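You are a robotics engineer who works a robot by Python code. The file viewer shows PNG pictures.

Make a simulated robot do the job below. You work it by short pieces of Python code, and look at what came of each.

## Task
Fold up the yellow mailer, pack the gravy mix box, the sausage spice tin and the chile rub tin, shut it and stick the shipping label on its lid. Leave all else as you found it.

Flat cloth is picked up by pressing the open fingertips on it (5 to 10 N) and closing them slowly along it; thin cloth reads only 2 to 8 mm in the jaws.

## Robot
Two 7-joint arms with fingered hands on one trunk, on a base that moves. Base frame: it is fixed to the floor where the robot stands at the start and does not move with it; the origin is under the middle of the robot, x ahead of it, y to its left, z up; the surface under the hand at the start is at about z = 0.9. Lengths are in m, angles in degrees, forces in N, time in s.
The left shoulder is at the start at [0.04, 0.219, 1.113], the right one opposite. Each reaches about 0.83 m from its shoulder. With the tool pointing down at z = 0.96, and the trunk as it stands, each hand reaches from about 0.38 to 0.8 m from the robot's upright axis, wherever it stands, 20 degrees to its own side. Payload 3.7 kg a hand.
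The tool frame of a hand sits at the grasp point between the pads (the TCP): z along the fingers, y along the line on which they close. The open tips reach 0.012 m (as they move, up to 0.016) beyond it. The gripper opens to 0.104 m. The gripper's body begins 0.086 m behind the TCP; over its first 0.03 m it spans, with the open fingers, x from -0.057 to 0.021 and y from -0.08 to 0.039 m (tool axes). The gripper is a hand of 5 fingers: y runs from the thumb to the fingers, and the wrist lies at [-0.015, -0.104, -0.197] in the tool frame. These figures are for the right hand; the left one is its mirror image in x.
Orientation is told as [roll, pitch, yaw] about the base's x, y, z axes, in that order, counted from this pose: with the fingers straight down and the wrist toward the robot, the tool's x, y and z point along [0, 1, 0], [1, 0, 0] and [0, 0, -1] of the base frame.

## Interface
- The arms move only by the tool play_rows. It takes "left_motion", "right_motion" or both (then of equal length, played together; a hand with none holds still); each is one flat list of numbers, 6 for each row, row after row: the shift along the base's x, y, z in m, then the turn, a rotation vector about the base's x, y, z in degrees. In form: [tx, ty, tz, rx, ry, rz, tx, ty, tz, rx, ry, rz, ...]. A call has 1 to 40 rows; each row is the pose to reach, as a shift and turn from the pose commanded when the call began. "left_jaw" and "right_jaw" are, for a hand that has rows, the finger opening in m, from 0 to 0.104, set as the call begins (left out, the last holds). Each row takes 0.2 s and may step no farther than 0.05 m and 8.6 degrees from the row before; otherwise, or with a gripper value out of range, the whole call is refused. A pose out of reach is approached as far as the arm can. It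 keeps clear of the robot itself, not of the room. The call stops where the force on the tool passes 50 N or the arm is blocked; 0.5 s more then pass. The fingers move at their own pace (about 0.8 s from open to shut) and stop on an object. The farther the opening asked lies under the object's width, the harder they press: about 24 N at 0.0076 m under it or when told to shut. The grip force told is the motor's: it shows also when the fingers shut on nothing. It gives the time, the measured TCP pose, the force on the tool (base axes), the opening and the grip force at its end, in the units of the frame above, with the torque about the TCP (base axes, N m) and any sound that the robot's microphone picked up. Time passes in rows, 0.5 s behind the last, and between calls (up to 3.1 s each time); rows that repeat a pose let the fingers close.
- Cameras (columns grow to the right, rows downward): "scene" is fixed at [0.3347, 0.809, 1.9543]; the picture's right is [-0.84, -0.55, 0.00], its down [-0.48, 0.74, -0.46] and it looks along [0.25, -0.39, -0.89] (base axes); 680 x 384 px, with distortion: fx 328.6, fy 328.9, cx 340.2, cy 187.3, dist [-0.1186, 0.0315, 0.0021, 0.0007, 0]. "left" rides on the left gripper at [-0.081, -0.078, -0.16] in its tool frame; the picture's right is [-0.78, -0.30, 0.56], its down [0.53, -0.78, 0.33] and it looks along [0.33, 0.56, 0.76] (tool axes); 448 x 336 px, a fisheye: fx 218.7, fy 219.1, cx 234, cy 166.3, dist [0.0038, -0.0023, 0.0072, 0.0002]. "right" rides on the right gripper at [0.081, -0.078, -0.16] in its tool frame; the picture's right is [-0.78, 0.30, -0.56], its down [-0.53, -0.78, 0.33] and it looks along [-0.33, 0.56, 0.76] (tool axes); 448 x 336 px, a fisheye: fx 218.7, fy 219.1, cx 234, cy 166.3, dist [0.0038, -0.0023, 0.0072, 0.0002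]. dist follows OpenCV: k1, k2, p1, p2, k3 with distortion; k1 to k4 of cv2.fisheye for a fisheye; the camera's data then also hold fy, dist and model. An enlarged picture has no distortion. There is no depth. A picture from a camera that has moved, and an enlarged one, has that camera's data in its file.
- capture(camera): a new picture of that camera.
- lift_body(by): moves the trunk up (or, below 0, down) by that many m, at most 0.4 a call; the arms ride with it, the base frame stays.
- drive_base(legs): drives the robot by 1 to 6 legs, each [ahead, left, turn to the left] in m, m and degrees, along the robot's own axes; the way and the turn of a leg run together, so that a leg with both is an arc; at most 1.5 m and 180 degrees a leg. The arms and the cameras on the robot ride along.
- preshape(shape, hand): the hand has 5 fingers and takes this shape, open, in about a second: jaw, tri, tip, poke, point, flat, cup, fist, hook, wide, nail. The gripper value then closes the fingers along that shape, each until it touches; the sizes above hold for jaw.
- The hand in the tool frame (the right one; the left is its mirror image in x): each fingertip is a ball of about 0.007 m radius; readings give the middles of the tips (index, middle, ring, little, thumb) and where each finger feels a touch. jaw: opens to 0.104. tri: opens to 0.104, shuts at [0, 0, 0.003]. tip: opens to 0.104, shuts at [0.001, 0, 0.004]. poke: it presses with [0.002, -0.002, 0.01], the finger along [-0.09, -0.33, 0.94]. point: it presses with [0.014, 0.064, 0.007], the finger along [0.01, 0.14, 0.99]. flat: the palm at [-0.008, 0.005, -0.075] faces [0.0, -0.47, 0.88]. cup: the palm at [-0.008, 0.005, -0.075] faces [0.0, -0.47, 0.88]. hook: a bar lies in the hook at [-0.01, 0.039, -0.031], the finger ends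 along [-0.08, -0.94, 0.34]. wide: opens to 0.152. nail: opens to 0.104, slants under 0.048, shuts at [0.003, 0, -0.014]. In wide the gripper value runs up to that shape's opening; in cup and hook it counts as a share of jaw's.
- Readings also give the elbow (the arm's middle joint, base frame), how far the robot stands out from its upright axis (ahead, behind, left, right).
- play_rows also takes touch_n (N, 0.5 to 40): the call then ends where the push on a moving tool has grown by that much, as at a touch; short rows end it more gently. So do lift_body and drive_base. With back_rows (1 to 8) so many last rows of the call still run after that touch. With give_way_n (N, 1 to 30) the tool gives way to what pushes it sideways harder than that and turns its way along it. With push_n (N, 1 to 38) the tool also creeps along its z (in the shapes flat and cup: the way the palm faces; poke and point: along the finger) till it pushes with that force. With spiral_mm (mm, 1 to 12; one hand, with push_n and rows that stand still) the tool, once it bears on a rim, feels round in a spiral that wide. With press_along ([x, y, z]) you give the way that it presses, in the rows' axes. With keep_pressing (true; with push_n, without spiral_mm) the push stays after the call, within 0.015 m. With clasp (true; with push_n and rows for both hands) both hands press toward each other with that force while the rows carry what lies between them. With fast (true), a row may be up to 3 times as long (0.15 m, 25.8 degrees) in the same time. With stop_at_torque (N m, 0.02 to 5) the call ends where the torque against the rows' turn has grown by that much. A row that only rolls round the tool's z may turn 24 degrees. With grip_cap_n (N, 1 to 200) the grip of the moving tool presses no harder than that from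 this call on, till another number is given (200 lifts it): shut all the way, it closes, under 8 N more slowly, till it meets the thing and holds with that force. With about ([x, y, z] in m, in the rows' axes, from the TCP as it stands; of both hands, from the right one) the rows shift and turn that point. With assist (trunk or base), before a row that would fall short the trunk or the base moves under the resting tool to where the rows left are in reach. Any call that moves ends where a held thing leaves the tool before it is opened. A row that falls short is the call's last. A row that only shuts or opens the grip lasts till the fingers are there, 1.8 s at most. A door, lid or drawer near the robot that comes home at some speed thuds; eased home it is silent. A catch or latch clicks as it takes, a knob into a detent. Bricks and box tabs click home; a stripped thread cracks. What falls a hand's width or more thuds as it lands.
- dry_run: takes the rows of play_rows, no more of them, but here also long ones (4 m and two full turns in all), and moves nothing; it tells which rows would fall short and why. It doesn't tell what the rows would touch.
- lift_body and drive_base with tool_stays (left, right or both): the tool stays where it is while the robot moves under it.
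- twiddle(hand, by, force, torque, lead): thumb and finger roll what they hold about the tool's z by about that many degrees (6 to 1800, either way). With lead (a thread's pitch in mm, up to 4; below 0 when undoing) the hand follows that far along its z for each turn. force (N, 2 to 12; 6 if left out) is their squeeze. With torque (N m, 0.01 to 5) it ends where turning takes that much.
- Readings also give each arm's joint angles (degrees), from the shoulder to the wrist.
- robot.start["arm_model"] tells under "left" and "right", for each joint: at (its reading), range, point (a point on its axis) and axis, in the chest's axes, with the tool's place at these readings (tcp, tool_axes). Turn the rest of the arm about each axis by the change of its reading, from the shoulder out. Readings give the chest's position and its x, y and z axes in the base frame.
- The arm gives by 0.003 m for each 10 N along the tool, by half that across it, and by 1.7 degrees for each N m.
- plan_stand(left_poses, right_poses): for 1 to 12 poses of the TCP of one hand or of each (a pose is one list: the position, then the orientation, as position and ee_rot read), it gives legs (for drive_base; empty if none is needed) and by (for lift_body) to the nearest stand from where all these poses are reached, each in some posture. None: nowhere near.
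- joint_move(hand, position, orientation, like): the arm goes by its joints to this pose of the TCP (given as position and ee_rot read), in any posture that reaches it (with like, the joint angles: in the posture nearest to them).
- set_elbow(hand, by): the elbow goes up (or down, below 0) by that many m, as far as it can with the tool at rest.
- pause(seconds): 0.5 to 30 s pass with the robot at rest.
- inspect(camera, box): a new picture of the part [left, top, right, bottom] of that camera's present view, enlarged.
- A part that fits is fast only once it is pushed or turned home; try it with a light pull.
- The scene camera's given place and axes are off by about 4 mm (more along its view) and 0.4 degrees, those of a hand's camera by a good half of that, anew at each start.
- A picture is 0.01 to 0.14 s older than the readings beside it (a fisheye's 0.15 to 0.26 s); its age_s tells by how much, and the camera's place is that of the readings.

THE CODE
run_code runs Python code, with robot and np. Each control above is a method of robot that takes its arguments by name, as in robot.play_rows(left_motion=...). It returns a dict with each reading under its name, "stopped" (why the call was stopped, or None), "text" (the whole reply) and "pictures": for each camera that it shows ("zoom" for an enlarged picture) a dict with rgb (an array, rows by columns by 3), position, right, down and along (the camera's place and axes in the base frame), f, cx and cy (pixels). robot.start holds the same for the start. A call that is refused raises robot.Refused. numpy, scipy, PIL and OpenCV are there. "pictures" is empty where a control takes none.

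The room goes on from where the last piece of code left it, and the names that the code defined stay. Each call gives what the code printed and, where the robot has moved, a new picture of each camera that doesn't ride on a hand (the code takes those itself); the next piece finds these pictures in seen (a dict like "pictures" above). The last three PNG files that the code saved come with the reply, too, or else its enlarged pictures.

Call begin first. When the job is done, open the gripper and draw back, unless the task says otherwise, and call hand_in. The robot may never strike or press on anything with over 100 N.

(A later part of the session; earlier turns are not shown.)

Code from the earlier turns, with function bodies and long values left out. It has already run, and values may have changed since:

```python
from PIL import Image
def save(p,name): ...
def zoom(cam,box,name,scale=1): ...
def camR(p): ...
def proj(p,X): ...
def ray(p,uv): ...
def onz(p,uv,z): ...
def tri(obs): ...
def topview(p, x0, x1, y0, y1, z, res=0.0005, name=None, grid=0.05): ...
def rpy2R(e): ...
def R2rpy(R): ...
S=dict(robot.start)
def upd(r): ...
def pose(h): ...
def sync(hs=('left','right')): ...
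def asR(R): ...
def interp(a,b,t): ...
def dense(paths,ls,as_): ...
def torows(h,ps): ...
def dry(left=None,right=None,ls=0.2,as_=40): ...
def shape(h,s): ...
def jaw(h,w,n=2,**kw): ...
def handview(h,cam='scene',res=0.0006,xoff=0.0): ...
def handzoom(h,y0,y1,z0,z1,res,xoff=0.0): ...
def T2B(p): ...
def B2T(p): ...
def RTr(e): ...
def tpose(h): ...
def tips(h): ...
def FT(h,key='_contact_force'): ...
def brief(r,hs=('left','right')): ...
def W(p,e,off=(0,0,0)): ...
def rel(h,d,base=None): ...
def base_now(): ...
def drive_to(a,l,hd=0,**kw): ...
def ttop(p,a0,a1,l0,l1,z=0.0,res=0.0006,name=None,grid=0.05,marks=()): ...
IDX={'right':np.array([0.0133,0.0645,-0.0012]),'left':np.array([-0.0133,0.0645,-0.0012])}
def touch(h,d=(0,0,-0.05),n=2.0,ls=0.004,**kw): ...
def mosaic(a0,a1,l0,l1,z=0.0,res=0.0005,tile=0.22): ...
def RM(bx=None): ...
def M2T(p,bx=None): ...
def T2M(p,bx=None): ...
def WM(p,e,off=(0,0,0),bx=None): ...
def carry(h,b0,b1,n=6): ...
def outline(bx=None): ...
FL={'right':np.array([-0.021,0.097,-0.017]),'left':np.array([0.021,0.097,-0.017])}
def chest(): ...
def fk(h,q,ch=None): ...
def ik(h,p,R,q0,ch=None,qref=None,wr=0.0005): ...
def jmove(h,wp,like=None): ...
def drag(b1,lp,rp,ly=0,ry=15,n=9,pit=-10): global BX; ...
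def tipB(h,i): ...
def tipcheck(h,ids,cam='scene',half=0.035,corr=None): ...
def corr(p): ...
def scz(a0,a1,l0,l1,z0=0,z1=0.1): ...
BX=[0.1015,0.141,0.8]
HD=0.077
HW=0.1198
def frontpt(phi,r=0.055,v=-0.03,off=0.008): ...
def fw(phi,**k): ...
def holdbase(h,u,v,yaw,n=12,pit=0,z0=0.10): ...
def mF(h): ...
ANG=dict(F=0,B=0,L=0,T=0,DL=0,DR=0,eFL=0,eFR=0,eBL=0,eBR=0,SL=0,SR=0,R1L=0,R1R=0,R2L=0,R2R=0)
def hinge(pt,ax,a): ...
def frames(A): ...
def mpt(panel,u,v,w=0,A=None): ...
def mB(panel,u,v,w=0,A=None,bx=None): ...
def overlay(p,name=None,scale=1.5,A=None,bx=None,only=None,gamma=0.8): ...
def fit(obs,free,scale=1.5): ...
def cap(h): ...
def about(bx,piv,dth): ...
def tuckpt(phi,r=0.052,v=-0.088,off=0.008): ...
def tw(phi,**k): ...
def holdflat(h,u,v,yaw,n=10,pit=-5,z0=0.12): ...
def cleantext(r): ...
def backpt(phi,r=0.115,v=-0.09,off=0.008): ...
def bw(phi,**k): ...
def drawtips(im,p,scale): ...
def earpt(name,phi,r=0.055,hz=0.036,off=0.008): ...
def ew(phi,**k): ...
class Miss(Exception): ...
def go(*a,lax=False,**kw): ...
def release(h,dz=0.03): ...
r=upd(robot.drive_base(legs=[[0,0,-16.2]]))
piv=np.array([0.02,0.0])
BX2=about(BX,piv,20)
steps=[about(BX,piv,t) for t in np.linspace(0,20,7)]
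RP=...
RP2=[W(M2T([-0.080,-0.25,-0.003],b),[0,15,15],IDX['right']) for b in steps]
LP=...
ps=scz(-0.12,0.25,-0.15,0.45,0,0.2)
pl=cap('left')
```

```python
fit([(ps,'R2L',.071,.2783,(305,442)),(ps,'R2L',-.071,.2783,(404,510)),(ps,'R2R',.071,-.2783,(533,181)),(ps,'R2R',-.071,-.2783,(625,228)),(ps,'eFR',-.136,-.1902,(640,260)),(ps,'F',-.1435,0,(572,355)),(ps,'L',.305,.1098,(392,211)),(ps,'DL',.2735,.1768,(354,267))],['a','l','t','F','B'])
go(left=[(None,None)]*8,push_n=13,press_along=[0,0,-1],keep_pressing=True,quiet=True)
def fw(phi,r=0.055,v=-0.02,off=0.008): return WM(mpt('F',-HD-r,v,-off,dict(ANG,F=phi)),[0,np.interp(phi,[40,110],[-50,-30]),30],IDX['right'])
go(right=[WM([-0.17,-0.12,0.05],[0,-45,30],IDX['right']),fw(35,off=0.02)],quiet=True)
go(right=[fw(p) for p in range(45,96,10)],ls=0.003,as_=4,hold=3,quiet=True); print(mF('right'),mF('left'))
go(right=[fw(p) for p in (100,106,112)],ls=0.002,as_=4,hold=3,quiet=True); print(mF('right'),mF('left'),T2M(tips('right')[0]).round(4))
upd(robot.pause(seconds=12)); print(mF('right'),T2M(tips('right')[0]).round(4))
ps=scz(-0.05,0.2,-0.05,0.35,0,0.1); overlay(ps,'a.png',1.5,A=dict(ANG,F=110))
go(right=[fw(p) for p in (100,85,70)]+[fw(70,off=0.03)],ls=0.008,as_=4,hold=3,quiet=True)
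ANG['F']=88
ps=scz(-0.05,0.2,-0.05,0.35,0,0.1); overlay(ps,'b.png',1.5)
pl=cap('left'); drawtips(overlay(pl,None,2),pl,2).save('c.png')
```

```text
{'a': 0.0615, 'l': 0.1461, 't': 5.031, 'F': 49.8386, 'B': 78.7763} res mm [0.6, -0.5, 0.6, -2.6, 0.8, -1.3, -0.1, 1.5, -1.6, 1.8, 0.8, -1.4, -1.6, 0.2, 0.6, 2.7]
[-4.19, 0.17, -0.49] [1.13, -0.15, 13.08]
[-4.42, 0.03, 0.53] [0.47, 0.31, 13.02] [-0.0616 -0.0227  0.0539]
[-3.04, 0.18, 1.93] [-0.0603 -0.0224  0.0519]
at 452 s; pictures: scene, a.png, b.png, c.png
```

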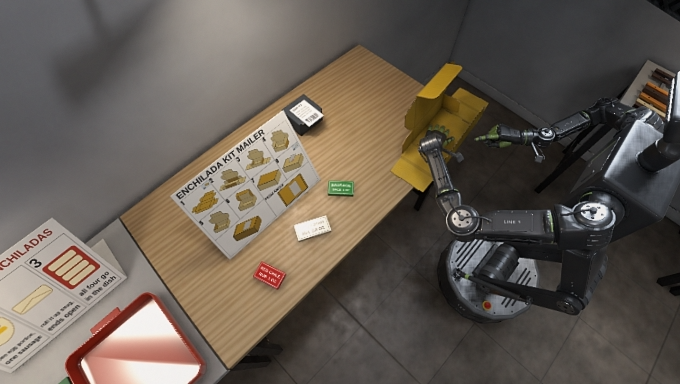

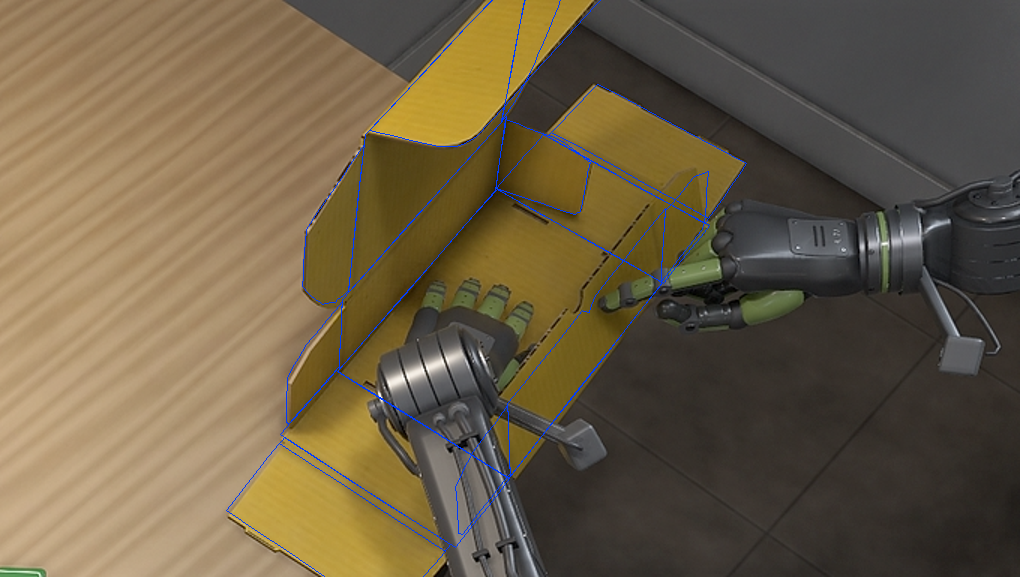

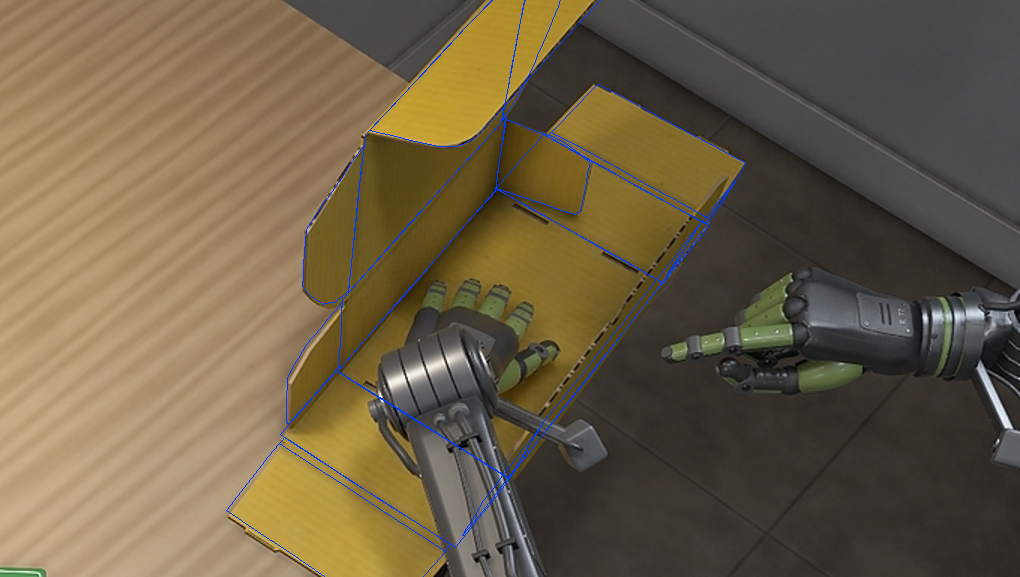

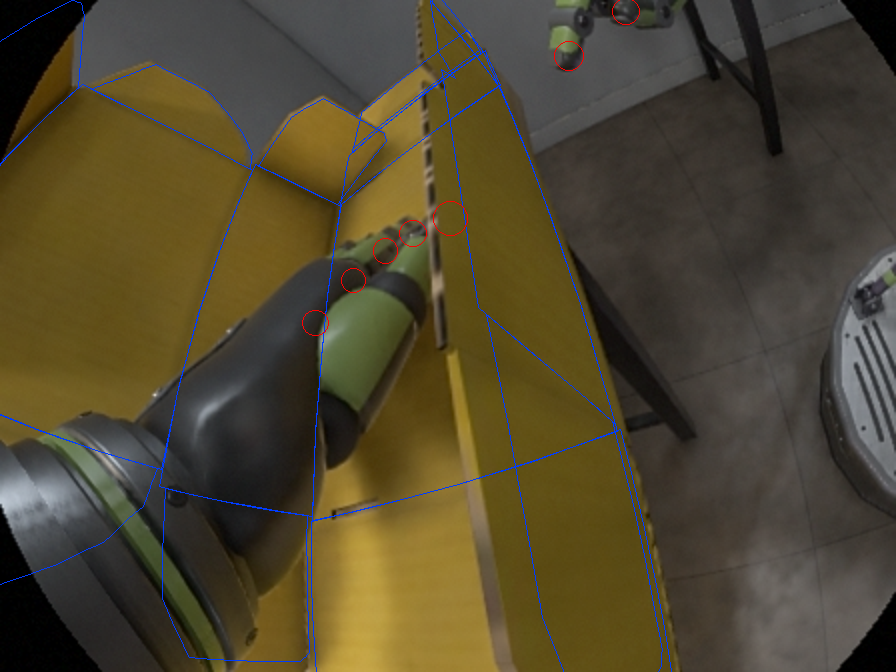

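```python
ims=[]
for i in range(3):
    ps=scz(-0.03,0.06,-0.06,0.15,0,0.08); ims.append(np.array(overlay(ps,None,1.0,A=dict(ANG,F=95),only=['F','eFR','base']))[:,120:560])
    if i<2: upd(robot.pause(seconds=30))
Image.fromarray(np.hstack(ims)).save('a.png')
```

```text
at 512 s; pictures: scene, a.png
```

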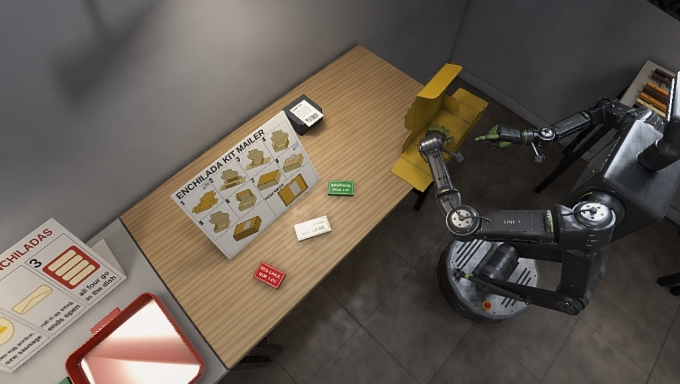

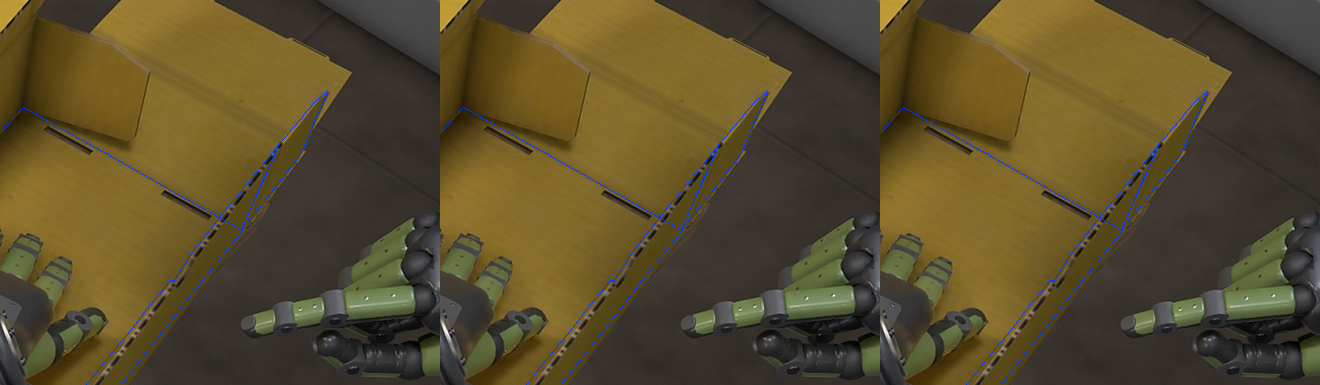

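```python
ANG['F']=95
def fwi(phi,r=0.058,v=-0.07,off=0.008): return WM(mpt('F',-HD-r,v,off,dict(ANG,F=phi)),[0,25,20],IDX['right'])
go(right=[WM([-0.12,-0.07,0.12],[0,10,20],IDX['right']),WM([-0.055,-0.07,0.11],[0,25,20],IDX['right']),fwi(100,off=0.014)],quiet=True)
def fcheck(th):
    ps=scz(-0.03,0.06,-0.06,0.15,0,0.08); return np.array(overlay(ps,None,1.0,A=dict(ANG,F=th),only=['F','eFR','base']))[:,120:560]
go(right=[fwi(p) for p in (90,80,68)],ls=0.003,hold=3,quiet=True); print(mF('right'),S.get('right_touch'))
upd(robot.pause(seconds=6)); print(mF('right')); i1=fcheck(68)
go(right=[fwi(85),fwi(100,off=0.012)],ls=0.005,hold=3,quiet=True); i2=fcheck(90)
Image.fromarray(np.hstack([i1,i2])).save('a.png')
```

```text
[1.5, 0.31, -0.36] [[0.0148, 0.058, 0.0043], None, None, None, None]
[1.24, 0.4, 0.07]
at 528 s; pictures: scene, a.png
```

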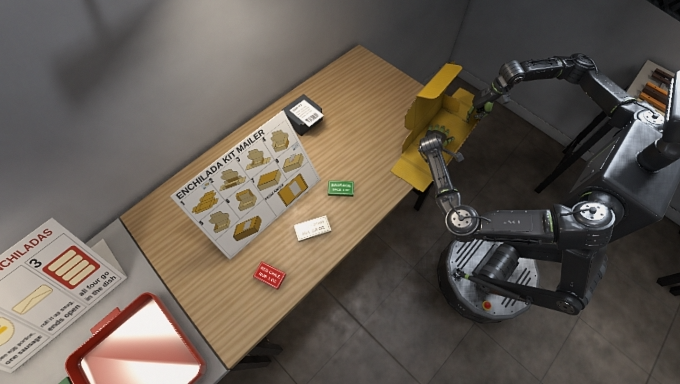

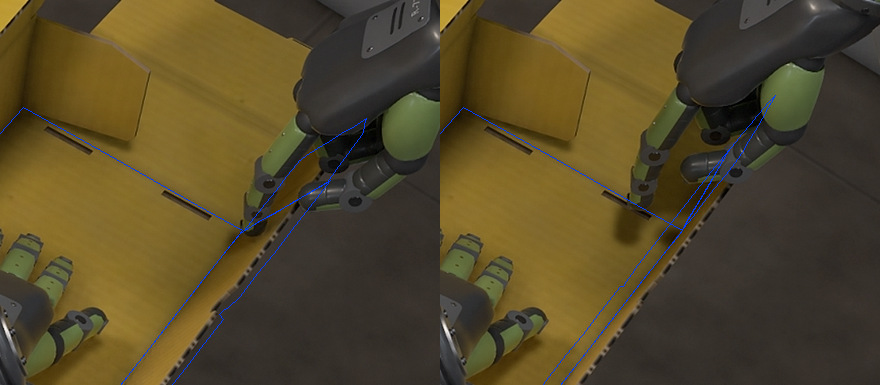

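```python
go(right=[rel('right',(0,0,0.06)),WM([-0.15,-0.08,0.12],[0,-10,30],IDX['right']),fw(60,off=0.025)],quiet=True)
i1=fcheck(77)
go(right=[fw(p) for p in (70,80,90,100)],ls=0.003,as_=4,hold=3,quiet=True); print(mF('right'))
upd(robot.pause(seconds=10)); print(mF('right'),T2M(tips('right')[0]).round(4)); i2=fcheck(108)
go(right=[fw(p) for p in (85,70)]+[fw(65,off=0.02)],ls=0.008,as_=4,hold=3,quiet=True); i3=fcheck(86)
Image.fromarray(np.hstack([i1,i2,i3])).save('a.png')
```

```text
[-1.95, -0.49, -0.5]
[-1.5, -0.27, 0.43] [-0.0732 -0.022   0.0535]
at 549 s; pictures: scene, a.png
```

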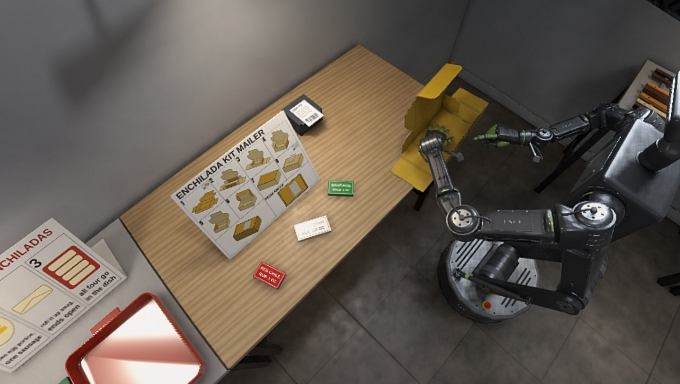

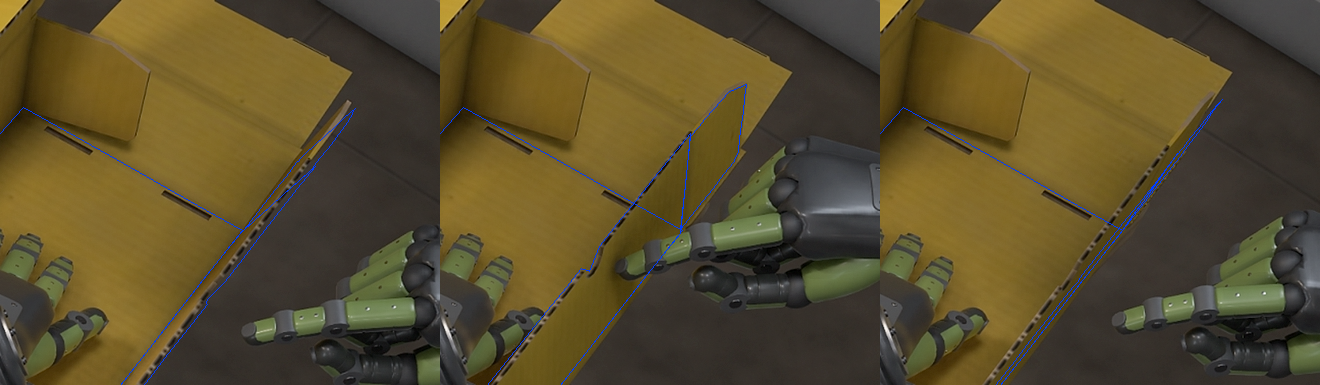

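```python
go(right=[WM([-0.14,-0.07,0.12],[0,10,20],IDX['right']),WM([-0.055,-0.07,0.11],[0,25,20],IDX['right']),fwi(100,off=0.012)],quiet=True)
go(right=[fwi(p) for p in (90,82,75)],ls=0.003,hold=3,quiet=True); print(mF('right'))
upd(robot.pause(seconds=4)); i1=fcheck(77)
go(right=[fwi(88),fwi(100,off=0.012)],ls=0.005,quiet=True)
go(right=[rel('right',(0,0,0.06)),WM([-0.15,-0.12,0.12],[0,-10,30],IDX['right'])],quiet=True)
i2=fcheck(87)
Image.fromarray(np.hstack([i1,i2])).save('a.png')
pl=cap('left'); overlay(pl,'b.png',2,A=dict(ANG,F=87))
```

```text
[0.5, 0.23, 0.2]
at 563 s; pictures: scene, a.png, b.png
```

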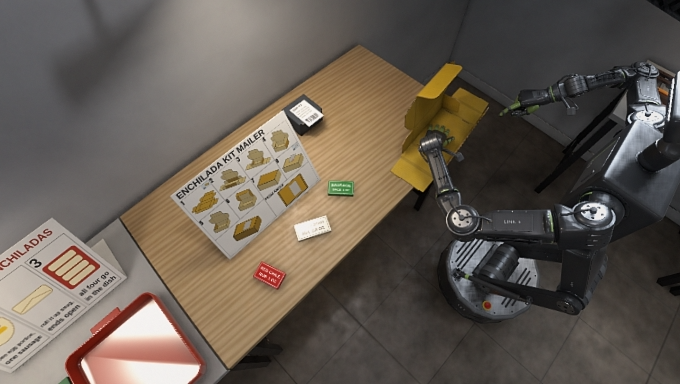

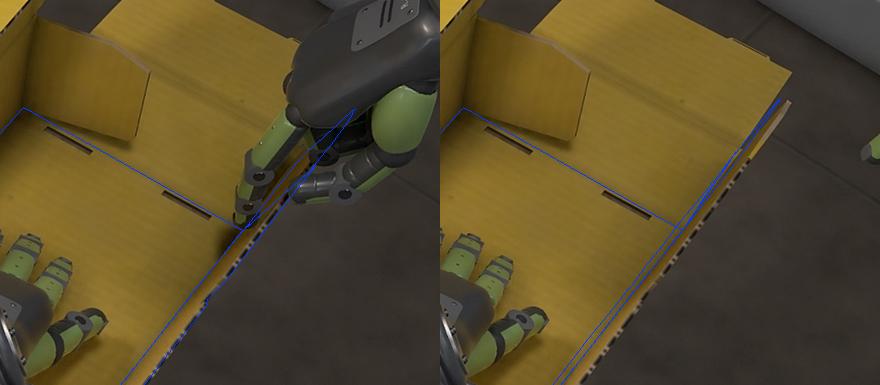

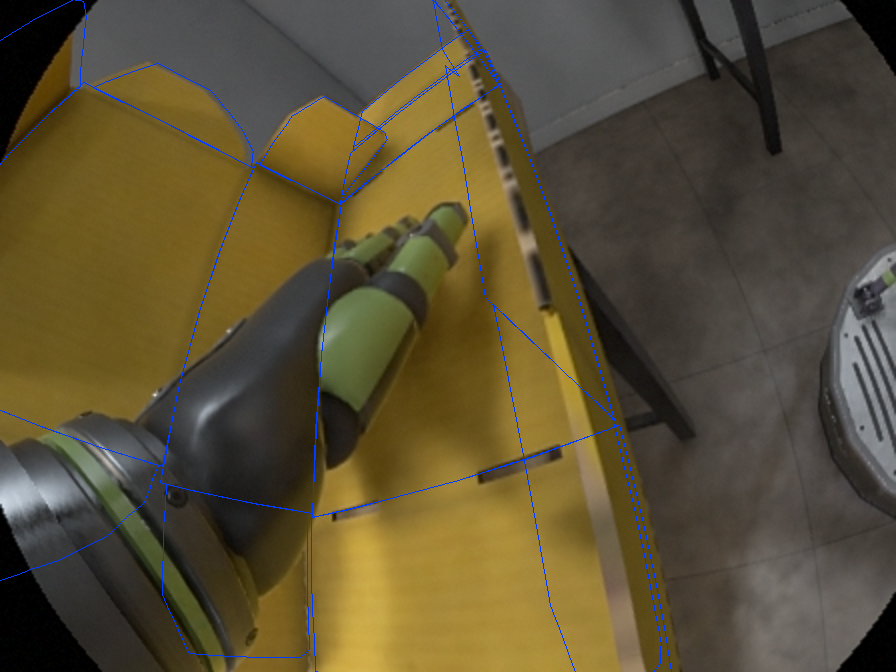

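```python
ANG['F']=87
def ewF(phi,**k): return WM(earpt('eFR',phi,**k),[0,-28,np.interp(phi,[0,60,110],[25,55,80])],IDX['right'])
P=[WM([-0.16,-0.18,0.05],[0,-28,25],IDX['right']),ewF(-15,off=0.015)]
dry(right=P+[ewF(p) for p in range(0,113,16)])
go(right=P,quiet=True)
go(right=[ewF(p) for p in range(0,91,15)],ls=0.004,as_=4,hold=3,quiet=True); print(mF('right'),S.get('right_touch'))
def rview(): 
    ps=scz(-0.03,0.16,-0.06,0.12,0,0.08); return ps
i1=overlay(rview(),None,1.0,A=dict(ANG,eFR=90),only=['F','eFR','eBR','B','base'])
go(right=[ewF(p) for p in (98,105,112)],ls=0.003,as_=4,hold=3,quiet=True); print(mF('right'))
upd(robot.pause(seconds=12)); print(mF('right'))
i2=overlay(rview(),None,1.0,A=dict(ANG,eFR=112),only=['F','eFR','eBR','B','base'])
go(right=[ewF(p) for p in (100,85,70)]+[ewF(65,off=0.03)],ls=0.008,as_=4,hold=3,quiet=True)
ANG['eFR']=90
Image.fromarray(np.hstack([np.array(i1),np.array(i2)])).save('a.png')
overlay(rview(),'b.png',1.5,only=['F','eFR','eBR','B','base'])
pl=cap('left'); overlay(pl,'c.png',2)
```

```text
every row is in reach
right fingertips at the last pose, as now bent (base frame): [[0.384, -0.195, 0.936], [0.381, -0.286, 0.953], [0.394, -0.295, 0.956], [0.405, -0.301, 0.96], [0.368, -0.232, 0.945]]
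[-0.32, -1.0, 0.14] [[0.0192, 0.0676, 0.005], None, None, None, None]
[0.02, -0.62, -0.01]
[0.09, -0.55, 0.0]
at 592 s; pictures: scene, a.png, b.png, c.png
```

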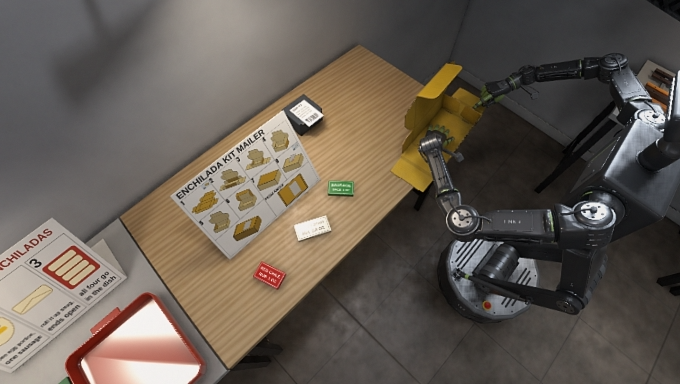

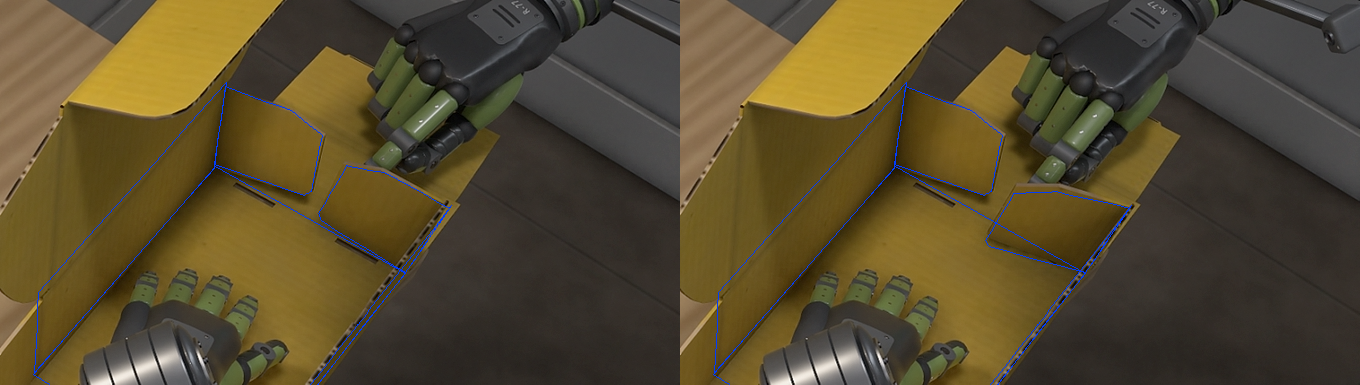

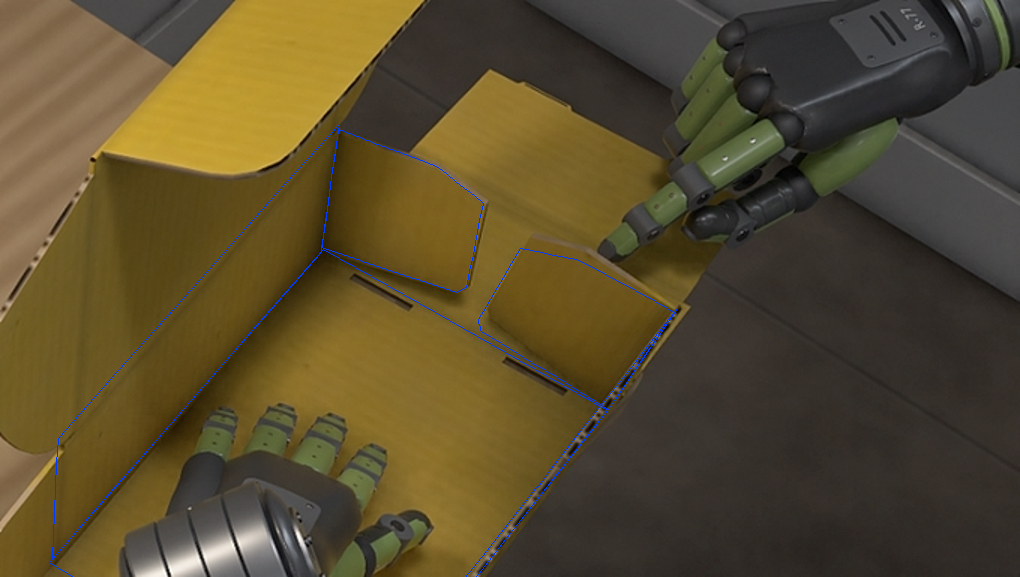

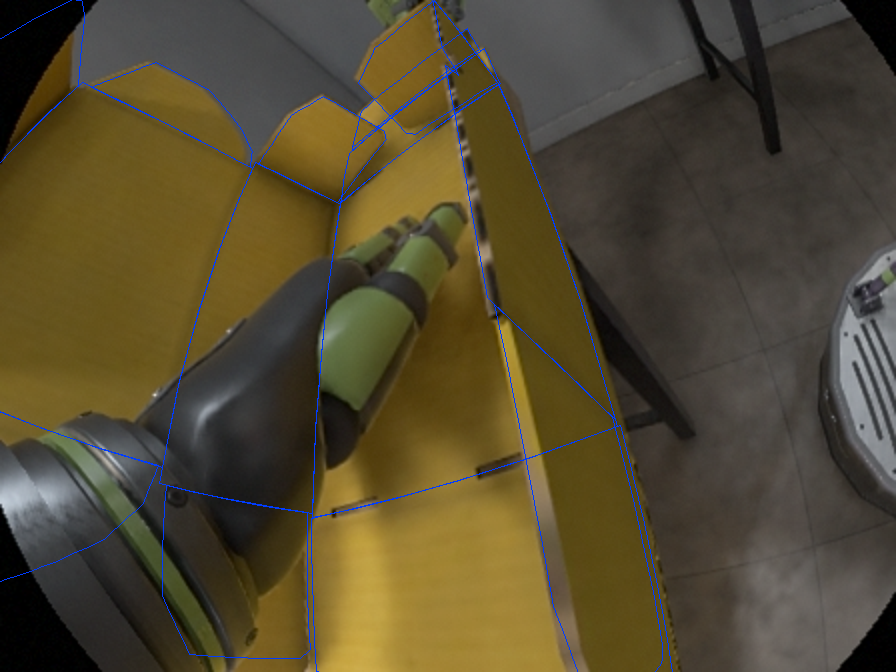

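```python
ANG.update(eFR=85,F=86,eBR=87,B=79)
go(right=[rel('right',(-0.03,-0.06,0.10))],quiet=True)
release('left',0.035)
go(left=[rel('left',(-0.01,0.04,0.07)),W([-0.02,0.45,0.22],[0,-5,-50],FL['left'])],quiet=True)
go(left=[W([-0.05,0.45,0.25],[0,-10,-40],FL['left'])],right=[W([-0.08,-0.16,0.25],[0,-10,40],IDX['right'])],quiet=True)
r=drive_to(-0.41,0.21,0)
shape('left','point'); shape('right','flat'); sync()
ps=scz(-0.08,0.2,-0.15,0.45,0,0.1); overlay(ps,'a.png',1.5)
def ewBL(phi,**k): return WM(earpt('eBL',phi,**k),[0,-28,-np.interp(phi,[0,60,110],[100,95,85])],IDX['left'])
def ewFL(phi,**k): return WM(earpt('eFL',phi,**k),[0,-28,-np.interp(phi,[0,60,110],[25,55,80])],IDX['left'])
PB=[WM([0.06,0.28,0.12],[0,-25,-85],IDX['left']),WM([0.115,0.22,0.05],[0,-28,-98],IDX['left']),ewBL(-15,off=0.015)]
dry(left=PB+[ewBL(p) for p in range(0,117,16)])
dry(right=[WM([0.01,0.025,0.11],[0,5,75],FL['right']),WM([0.01,0.025,0.01],[0,5,75],FL['right'])])
```

```text
base [-0.412  0.209 -0.3  ] None
left hand would fall short: row 3, 4 (row 3: the arm is stretched; short by 0.013 m and 1.0 degrees; another posture of the arm reaches the last pose; with assist the robot looks for a place from which the rows are in reach)
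left fingertips at the last pose, as now bent (base frame): [[0.459, 0.011, 0.943], [0.485, 0.098, 0.961], [0.5, 0.103, 0.965], [0.512, 0.105, 0.969], [0.456, 0.051, 0.952]]
every row is in reach
right fingertips at the last pose, as now bent (base frame): [[0.399, -0.057, 0.916], [0.421, -0.063, 0.904], [0.437, -0.079, 0.908], [0.45, -0.108, 0.922], [0.357, -0.081, 0.943]]
at 604 s; pictures: scene, a.png
```

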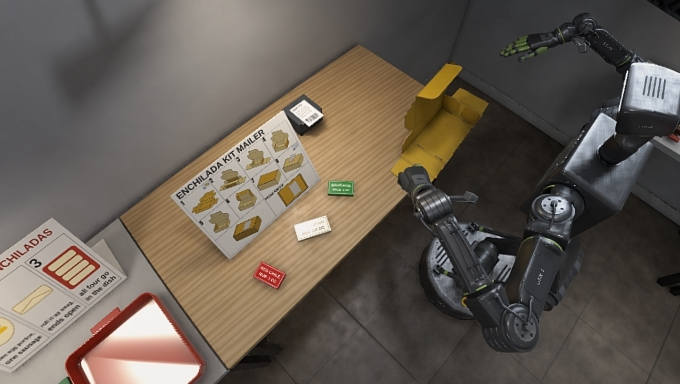

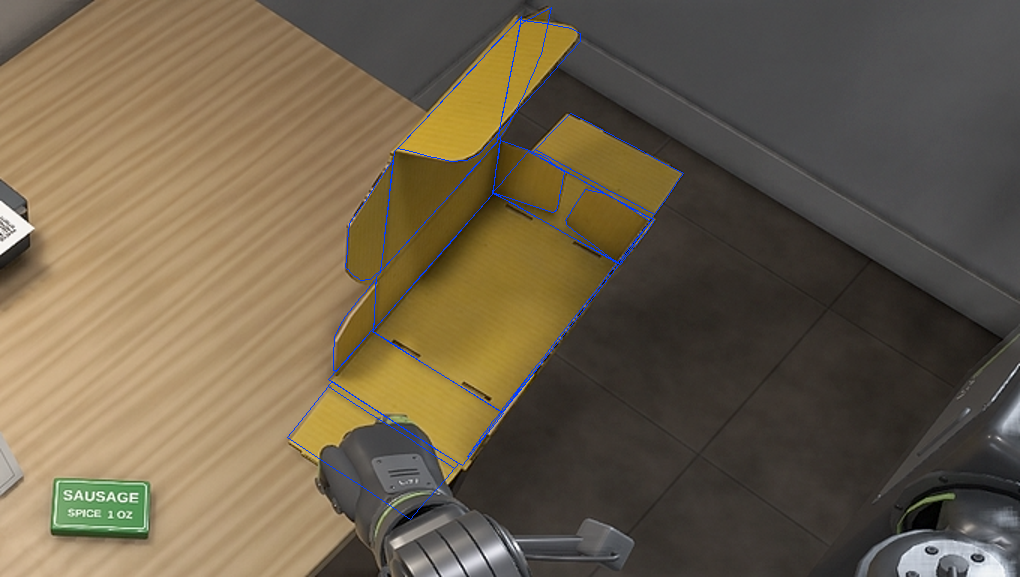

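```python
def ewBL(phi,**k): return WM(earpt('eBL',phi,**k),[0,-25,-np.interp(phi,[0,60,110],[88,88,85])],IDX['left'])
PB=[WM([0.06,0.28,0.12],[0,-25,-80],IDX['left']),WM([0.108,0.215,0.05],[0,-25,-86],IDX['left']),ewBL(-10,off=0.014)]
r=dry(left=PB+[ewBL(p) for p in range(0,117,16)])
assert 'every row' in r['text']
go(right=[WM([-0.02,-0.05,0.16],[0,0,65],FL['right'])],quiet=True)
holdflat('right',0.01,0.02,75,n=9,pit=5,z0=0.11)
go(left=PB,quiet=True)
go(left=[ewBL(p) for p in range(0,91,15)],ls=0.004,as_=4,hold=3,quiet=True); print(mF('left'),S.get('left_touch'))
def lview(): return scz(-0.03,0.18,0.18,0.36,0,0.08)
LP_=['F','eFL','eBL','B','base']
i1=overlay(cap('right'),None,1.5,A=dict(ANG,eBL=90),only=LP_)
go(left=[ewBL(p) for p in (98,106,114)],ls=0.003,as_=4,hold=3,quiet=True); print(mF('left'))
upd(robot.pause(seconds=12)); print(mF('left'))
i2=overlay(cap('right'),None,1.5,A=dict(ANG,eBL=114),only=LP_)
go(left=[ewBL(p) for p in (100,85,70)]+[ewBL(65,off=0.03),WM([0.03,0.26,0.14],[0,-25,-70],IDX['left']),WM([-0.13,0.26,0.14],[0,-25,-30],IDX['left'])],ls=0.012,as_=5,hold=3,quiet=True)
ANG['eBL']=88
Image.fromarray(np.hstack([np.array(i1),np.array(i2)])).save('a.png')
overlay(lview(),'b.png',1.5,only=LP_)
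overlay(cap('right'),'c.png',2)
```

```text
every row is in reach
left fingertips at the last pose, as now bent (base frame): [[0.459, 0.011, 0.943], [0.485, 0.097, 0.966], [0.5, 0.102, 0.97], [0.512, 0.104, 0.974], [0.456, 0.051, 0.955]]
    right_touch: [-, [-0.0104, 0.1078, -0.0171], -, -, -]
right p [0.0346, 0.0739, -0.0068] r [-0.3, 3.3, 79.7] F [0.0, -2.5, 7.9] idx [0.0399, 0.1716, 0.0116] w 0.0 g 0.1
[-0.08, 1.25, 0.44] [[-0.0101, 0.0692, 0.0051], None, None, None, None]
[-0.49, 0.66, -0.35]
[-0.35, 0.55, 0.04]
OFF left 0.0686 13.9
    left hand out of reach, approached as far as the arm can: row 33 (row 33: joint 4 at its end (1 is at the shoulder); short by 0.01 m and 2.0 degrees) | right_touch: [-, [-0.0098, 0.1064, -0.0147], -, -, -]
Traceback (most recent call last):
  File "code66", line 16, in <module>
    go(left=[ewBL(p) for p in (100,85,70)]+[ewBL(65,off=0.03),WM([0.03,0.26,0.14],[0,-25,-70],IDX['left']),WM([-0.13,0.26,0.14],[0,-25,-30],IDX['left'])],ls=0.012,as_=5,hold=3,quiet=True)
    ~~^^^^^^^^^^^^^^^^^^^^^^^^^^^^^^^^^^^^^^^^^^^^^^^^^^^^^^^^^^^^^^^^^^^^^^^^^^^^^^^^^^^^^^^^^^^^^^^^^^^^^^^^^^^^^^^^^^^^^^^^^^^^^^^^^^^^^^^^^^^^^^^^^^^^^^^^^^^^^^^^^^^^^^^^^^^^^^^^^^^^^
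  File "code53", line 7, in go
    if not lax and (r['bad'] or (r['stopped'] and 'touch_n' not in kw)): raise Miss('fell short or stopped')
                                                                         ^^^^^^^^^^^^^^^^^^^^^^^^^^^^^^^^^^^
Miss: fell short or stopped
at 645 s; pictures: scene
```

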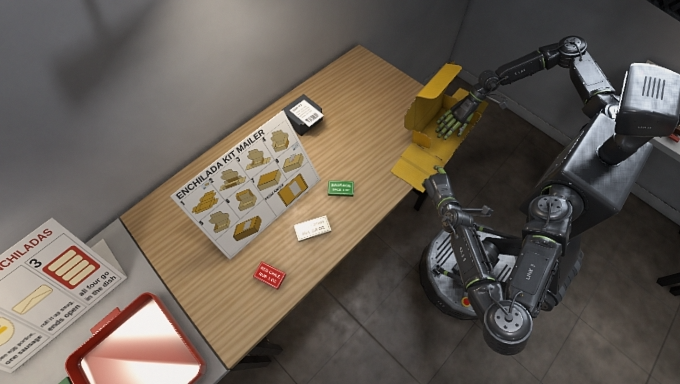

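```python
ANG['eBL']=88
r=upd(robot.drive_base(legs=[[-0.10,0,0]],tool_stays='right')); sync(); print(base_now(),r['stopped']); brief(r); print(S.get('right_still pressing with'))
Image.fromarray(np.hstack([np.array(i1),np.array(i2)])).save('a.png')
overlay(lview(),'b.png',1.5,only=LP_)
overlay(cap('right'),'c.png',2)
```

```text
(np.float64(-0.5071943235365861), np.float64(0.21091033206617668), -0.1999999999999993) None
left p [-0.1686, 0.4439, 0.1123] r [0.1, -25.2, -39.0] F [0.2, -0.5, 0.0] idx [-0.1327, 0.397, 0.1395] w 0.0 g 0.0
right p [0.0356, 0.0757, -0.005] r [-0.4, 3.4, 79.9] F [-0.7, 0.4, 8.6] idx [0.0406, 0.1735, 0.0132] w 0.0 g 0.1
9
at 647 s; pictures: scene, a.png, b.png, c.png
```

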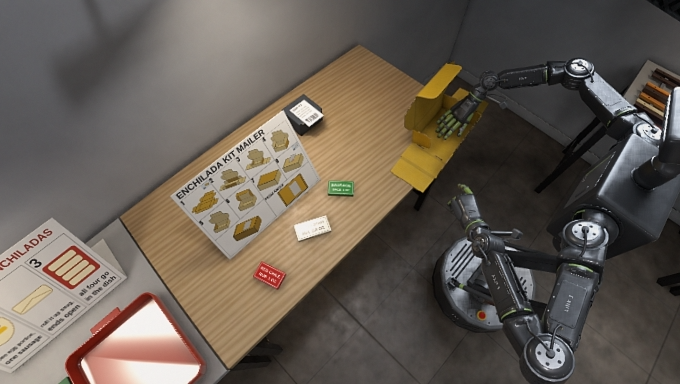

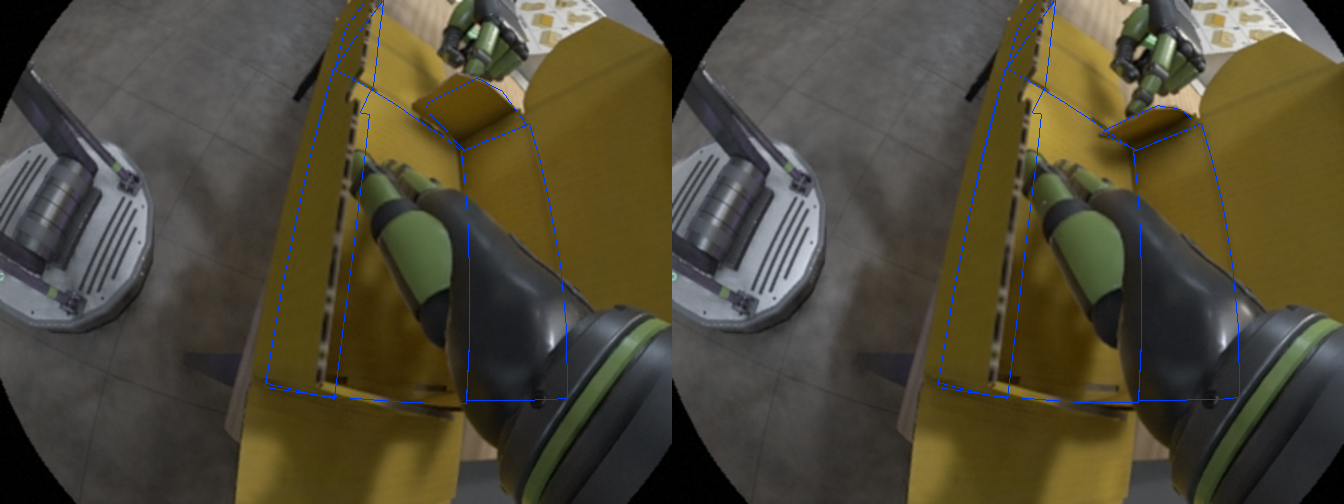

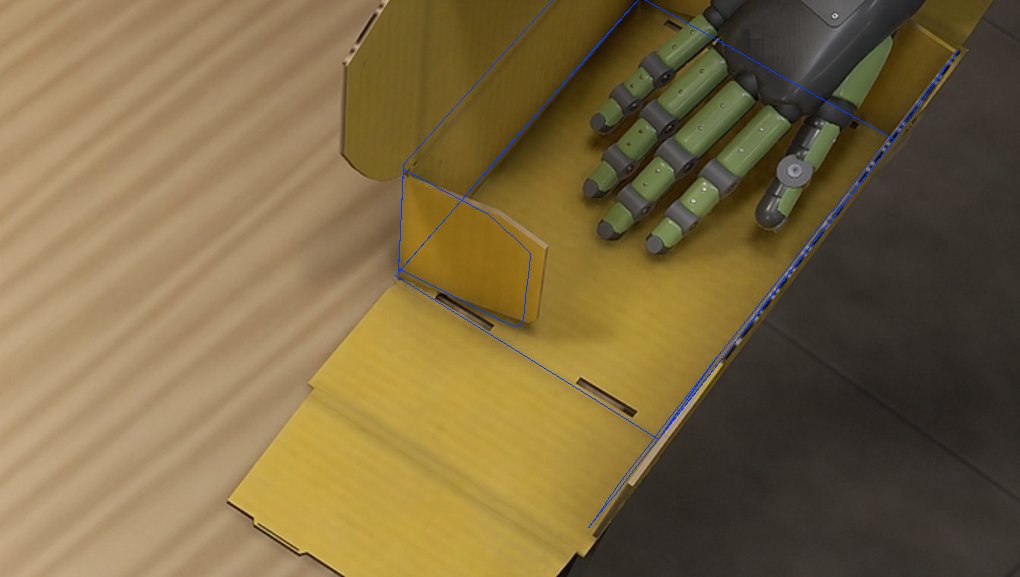

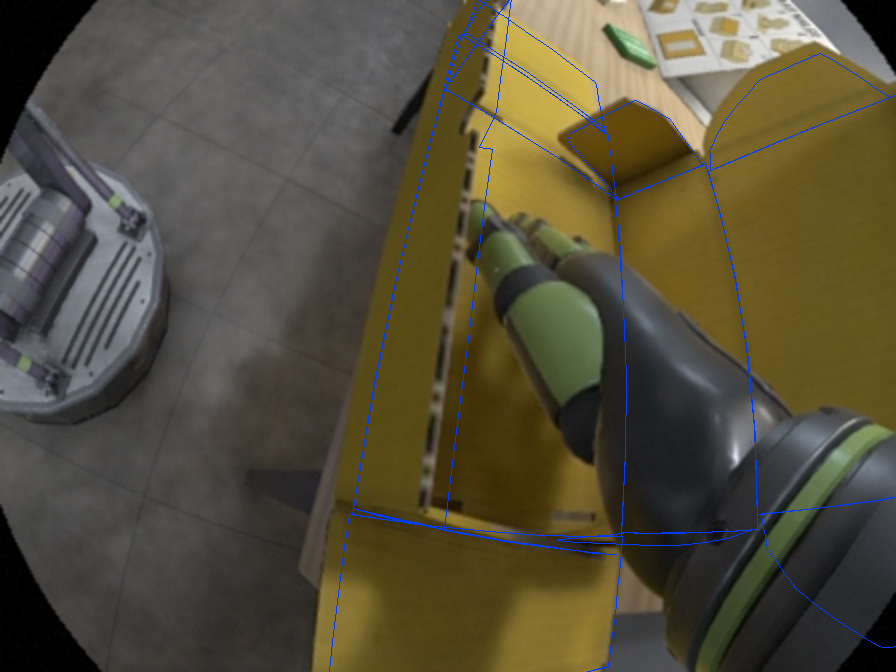

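```python
ANG['eBL']=91
P=[WM([-0.15,0.19,0.07],[0,-28,-30],IDX['left']),ewFL(-15,off=0.015)]
r=dry(left=P+[ewFL(p) for p in range(0,117,16)])
assert 'every row' in r['text']
go(left=P,quiet=True)
go(left=[ewFL(p) for p in range(0,91,15)],ls=0.004,as_=4,hold=3,quiet=True); print(mF('left'),S.get('left_touch'))
go(left=[ewFL(p) for p in (98,106,113)],ls=0.003,as_=4,hold=3,quiet=True); print(mF('left'))
upd(robot.pause(seconds=12)); print(mF('left'))
go(left=[ewFL(p) for p in (100,85,70)]+[ewFL(65,off=0.03),WM([-0.07,0.30,0.12],[0,-25,-60],IDX['left'])],ls=0.012,as_=5,hold=3,quiet=True)
ANG['eFL']=88
overlay(scz(-0.05,0.2,-0.1,0.42,0,0.1),'b.png',1.5)
overlay(cap('right'),'c.png',2)
```

```text
left hand would fall short: row 1, 2 (row 1: joint 4 at its end (1 is at the shoulder); short by 0.11 m and 14.0 degrees; another posture of the arm reaches the last pose; with assist the robot looks for a place from which the rows are in reach)
left fingertips at the last pose, as now bent (base frame): [[0.403, 0.015, 0.937], [0.421, 0.105, 0.955], [0.436, 0.111, 0.959], [0.447, 0.114, 0.963], [0.396, 0.056, 0.946]]
Traceback (most recent call last):
  File "code68", line 5, in <module>
    assert 'every row' in r['text']
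           ^^^^^^^^^^^^^^^^^^^^^^^^
AssertionError
at 647 s; pictures: scene
```

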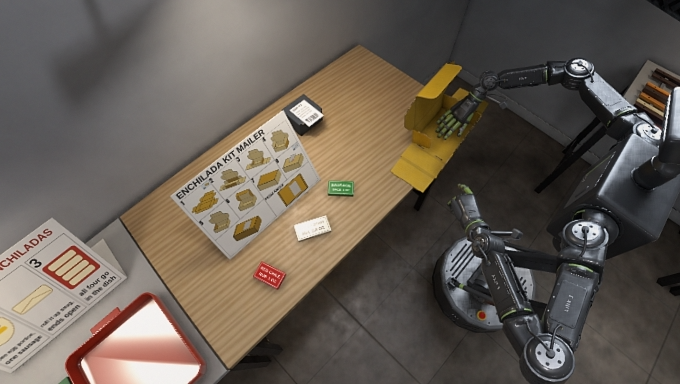

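```python
r=upd(robot.drive_base(legs=[[-0.05,-0.04,0]],tool_stays='right')); sync(); print(base_now(),r['stopped'])
def ewFL(phi,**k): return WM(earpt('eFL',phi,**k),[0,-28,-np.interp(phi,[0,60,110],[40,60,80])],IDX['left'])
P=[WM([-0.14,0.21,0.08],[0,-28,-45],IDX['left']),ewFL(-12,off=0.015)]
r=dry(left=P+[ewFL(p) for p in range(0,117,16)])
assert 'every row' in r['text']
go(left=P,quiet=True)
go(left=[ewFL(p) for p in range(0,91,15)],ls=0.004,as_=4,hold=3,quiet=True); print(mF('left'),S.get('left_touch'))
go(left=[ewFL(p) for p in (98,106,113)],ls=0.003,as_=4,hold=3,quiet=True); print(mF('left'))
upd(robot.pause(seconds=12)); print(mF('left'))
go(left=[ewFL(p) for p in (100,85,70)]+[ewFL(65,off=0.03),WM([-0.07,0.30,0.12],[0,-25,-60],IDX['left'])],ls=0.012,as_=5,hold=3,quiet=True)
ANG['eFL']=88
overlay(scz(-0.05,0.2,-0.1,0.42,0,0.1),'b.png',1.5)
overlay(cap('right'),'c.png',2)
```

```text
(np.float64(-0.5551423911195134), np.float64(0.17196469283579505), -0.29999999999999893) None
every row is in reach
left fingertips at the last pose, as now bent (base frame): [[0.401, 0.016, 0.939], [0.42, 0.106, 0.956], [0.434, 0.113, 0.96], [0.446, 0.115, 0.964], [0.395, 0.058, 0.947]]
[-0.19, 0.54, 0.07] [[-0.0187, 0.066, 0.007], None, None, None, None]
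[0.19, 0.75, 0.31]
[0.2, 0.51, -0.02]
at 680 s; pictures: scene, b.png, c.png
```

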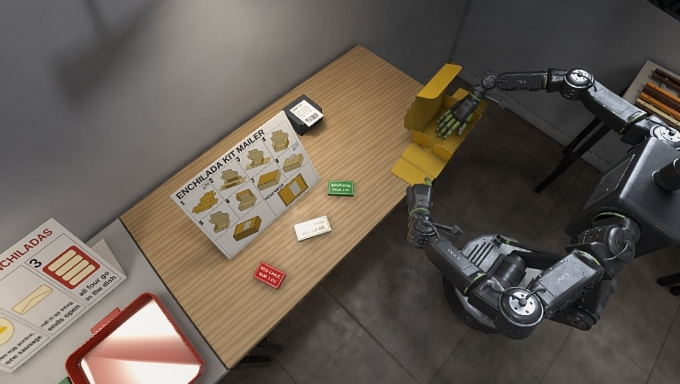

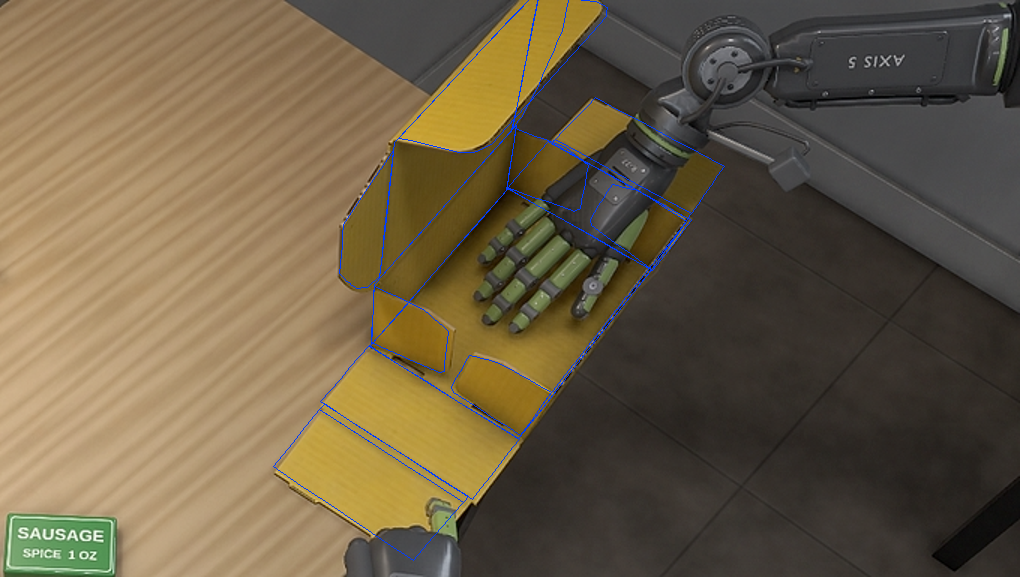

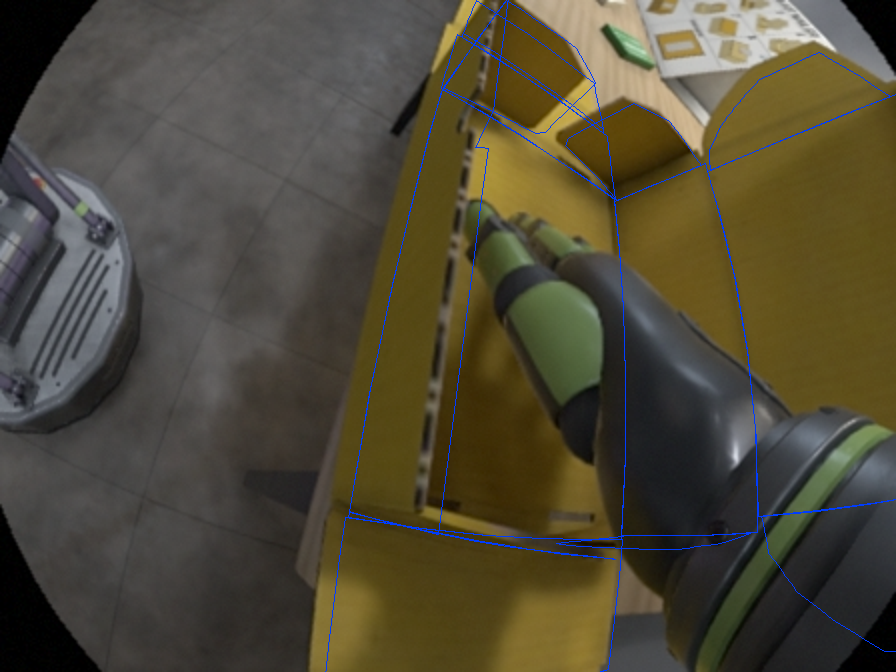

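```python
ANG.update(eFL=88,eBL=93)
go(right=[(None,None)]*6,push_n=12,press_along=[0,0,-1],keep_pressing=True,quiet=True)
def sidept(n,phi,r=0.06,u=-0.062,off=0.008):
    s=1 if n=='L' else -1
    return mpt('S'+n,u,s*(HW+r),-off,dict(ANG,**{'S'+n:phi}))
def swL(phi):
    u=np.interp(phi,[0,15,60],[-0.062,-0.062,-0.03])
    return WM(sidept('L',phi,u=u),[0,np.interp(phi,[0,20,50,90],[-68,-64,-52,-40]),-np.interp(phi,[0,20,50,90],[25,30,50,70])],IDX['left'])
P=[WM([-0.13,0.23,0.05],[0,-50,-35],IDX['left']),WM([-0.11,0.20,-0.022],[0,-68,-25],IDX['left']),WM([-0.062,0.18,-0.022],[0,-68,-25],IDX['left'])]
print(M2T([-0.062,0.18,0]))
r=dry(left=P+[swL(p) for p in range(0,91,15)])
assert 'every row' in r['text']
go(left=P)
go(left=[swL(p) for p in (0,10,20,30,45)],ls=0.004,as_=3,hold=3,quiet=True); print(mF('left'),S.get('left_touch'))
ANG['SL']=45
overlay(scz(-0.05,0.2,0.1,0.42,0,0.12),'b.png',1.5)
overlay(cap('left'),'c.png',2)
```

```text
[-0.01600623  0.31998791  0.        ]
every row is in reach
left fingertips at the last pose, as now bent (base frame): [[0.399, 0.04, 0.959], [0.402, 0.133, 0.958], [0.415, 0.143, 0.96], [0.426, 0.148, 0.963], [0.386, 0.08, 0.958]]
    right_touch: [-, [-0.0097, 0.1079, -0.0158], -, -, -]
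left p [-0.0327, 0.3373, -0.0811] r [0.4, -68.1, -20.2] F [-0.3, -0.5, 0.8] idx [-0.016, 0.3155, -0.0233] w 0.096 g 0.1
[-0.67, 1.37, -2.06] [[-0.0186, 0.0692, -0.0027], None, None, None, None]
at 689 s; pictures: scene, b.png, c.png
```

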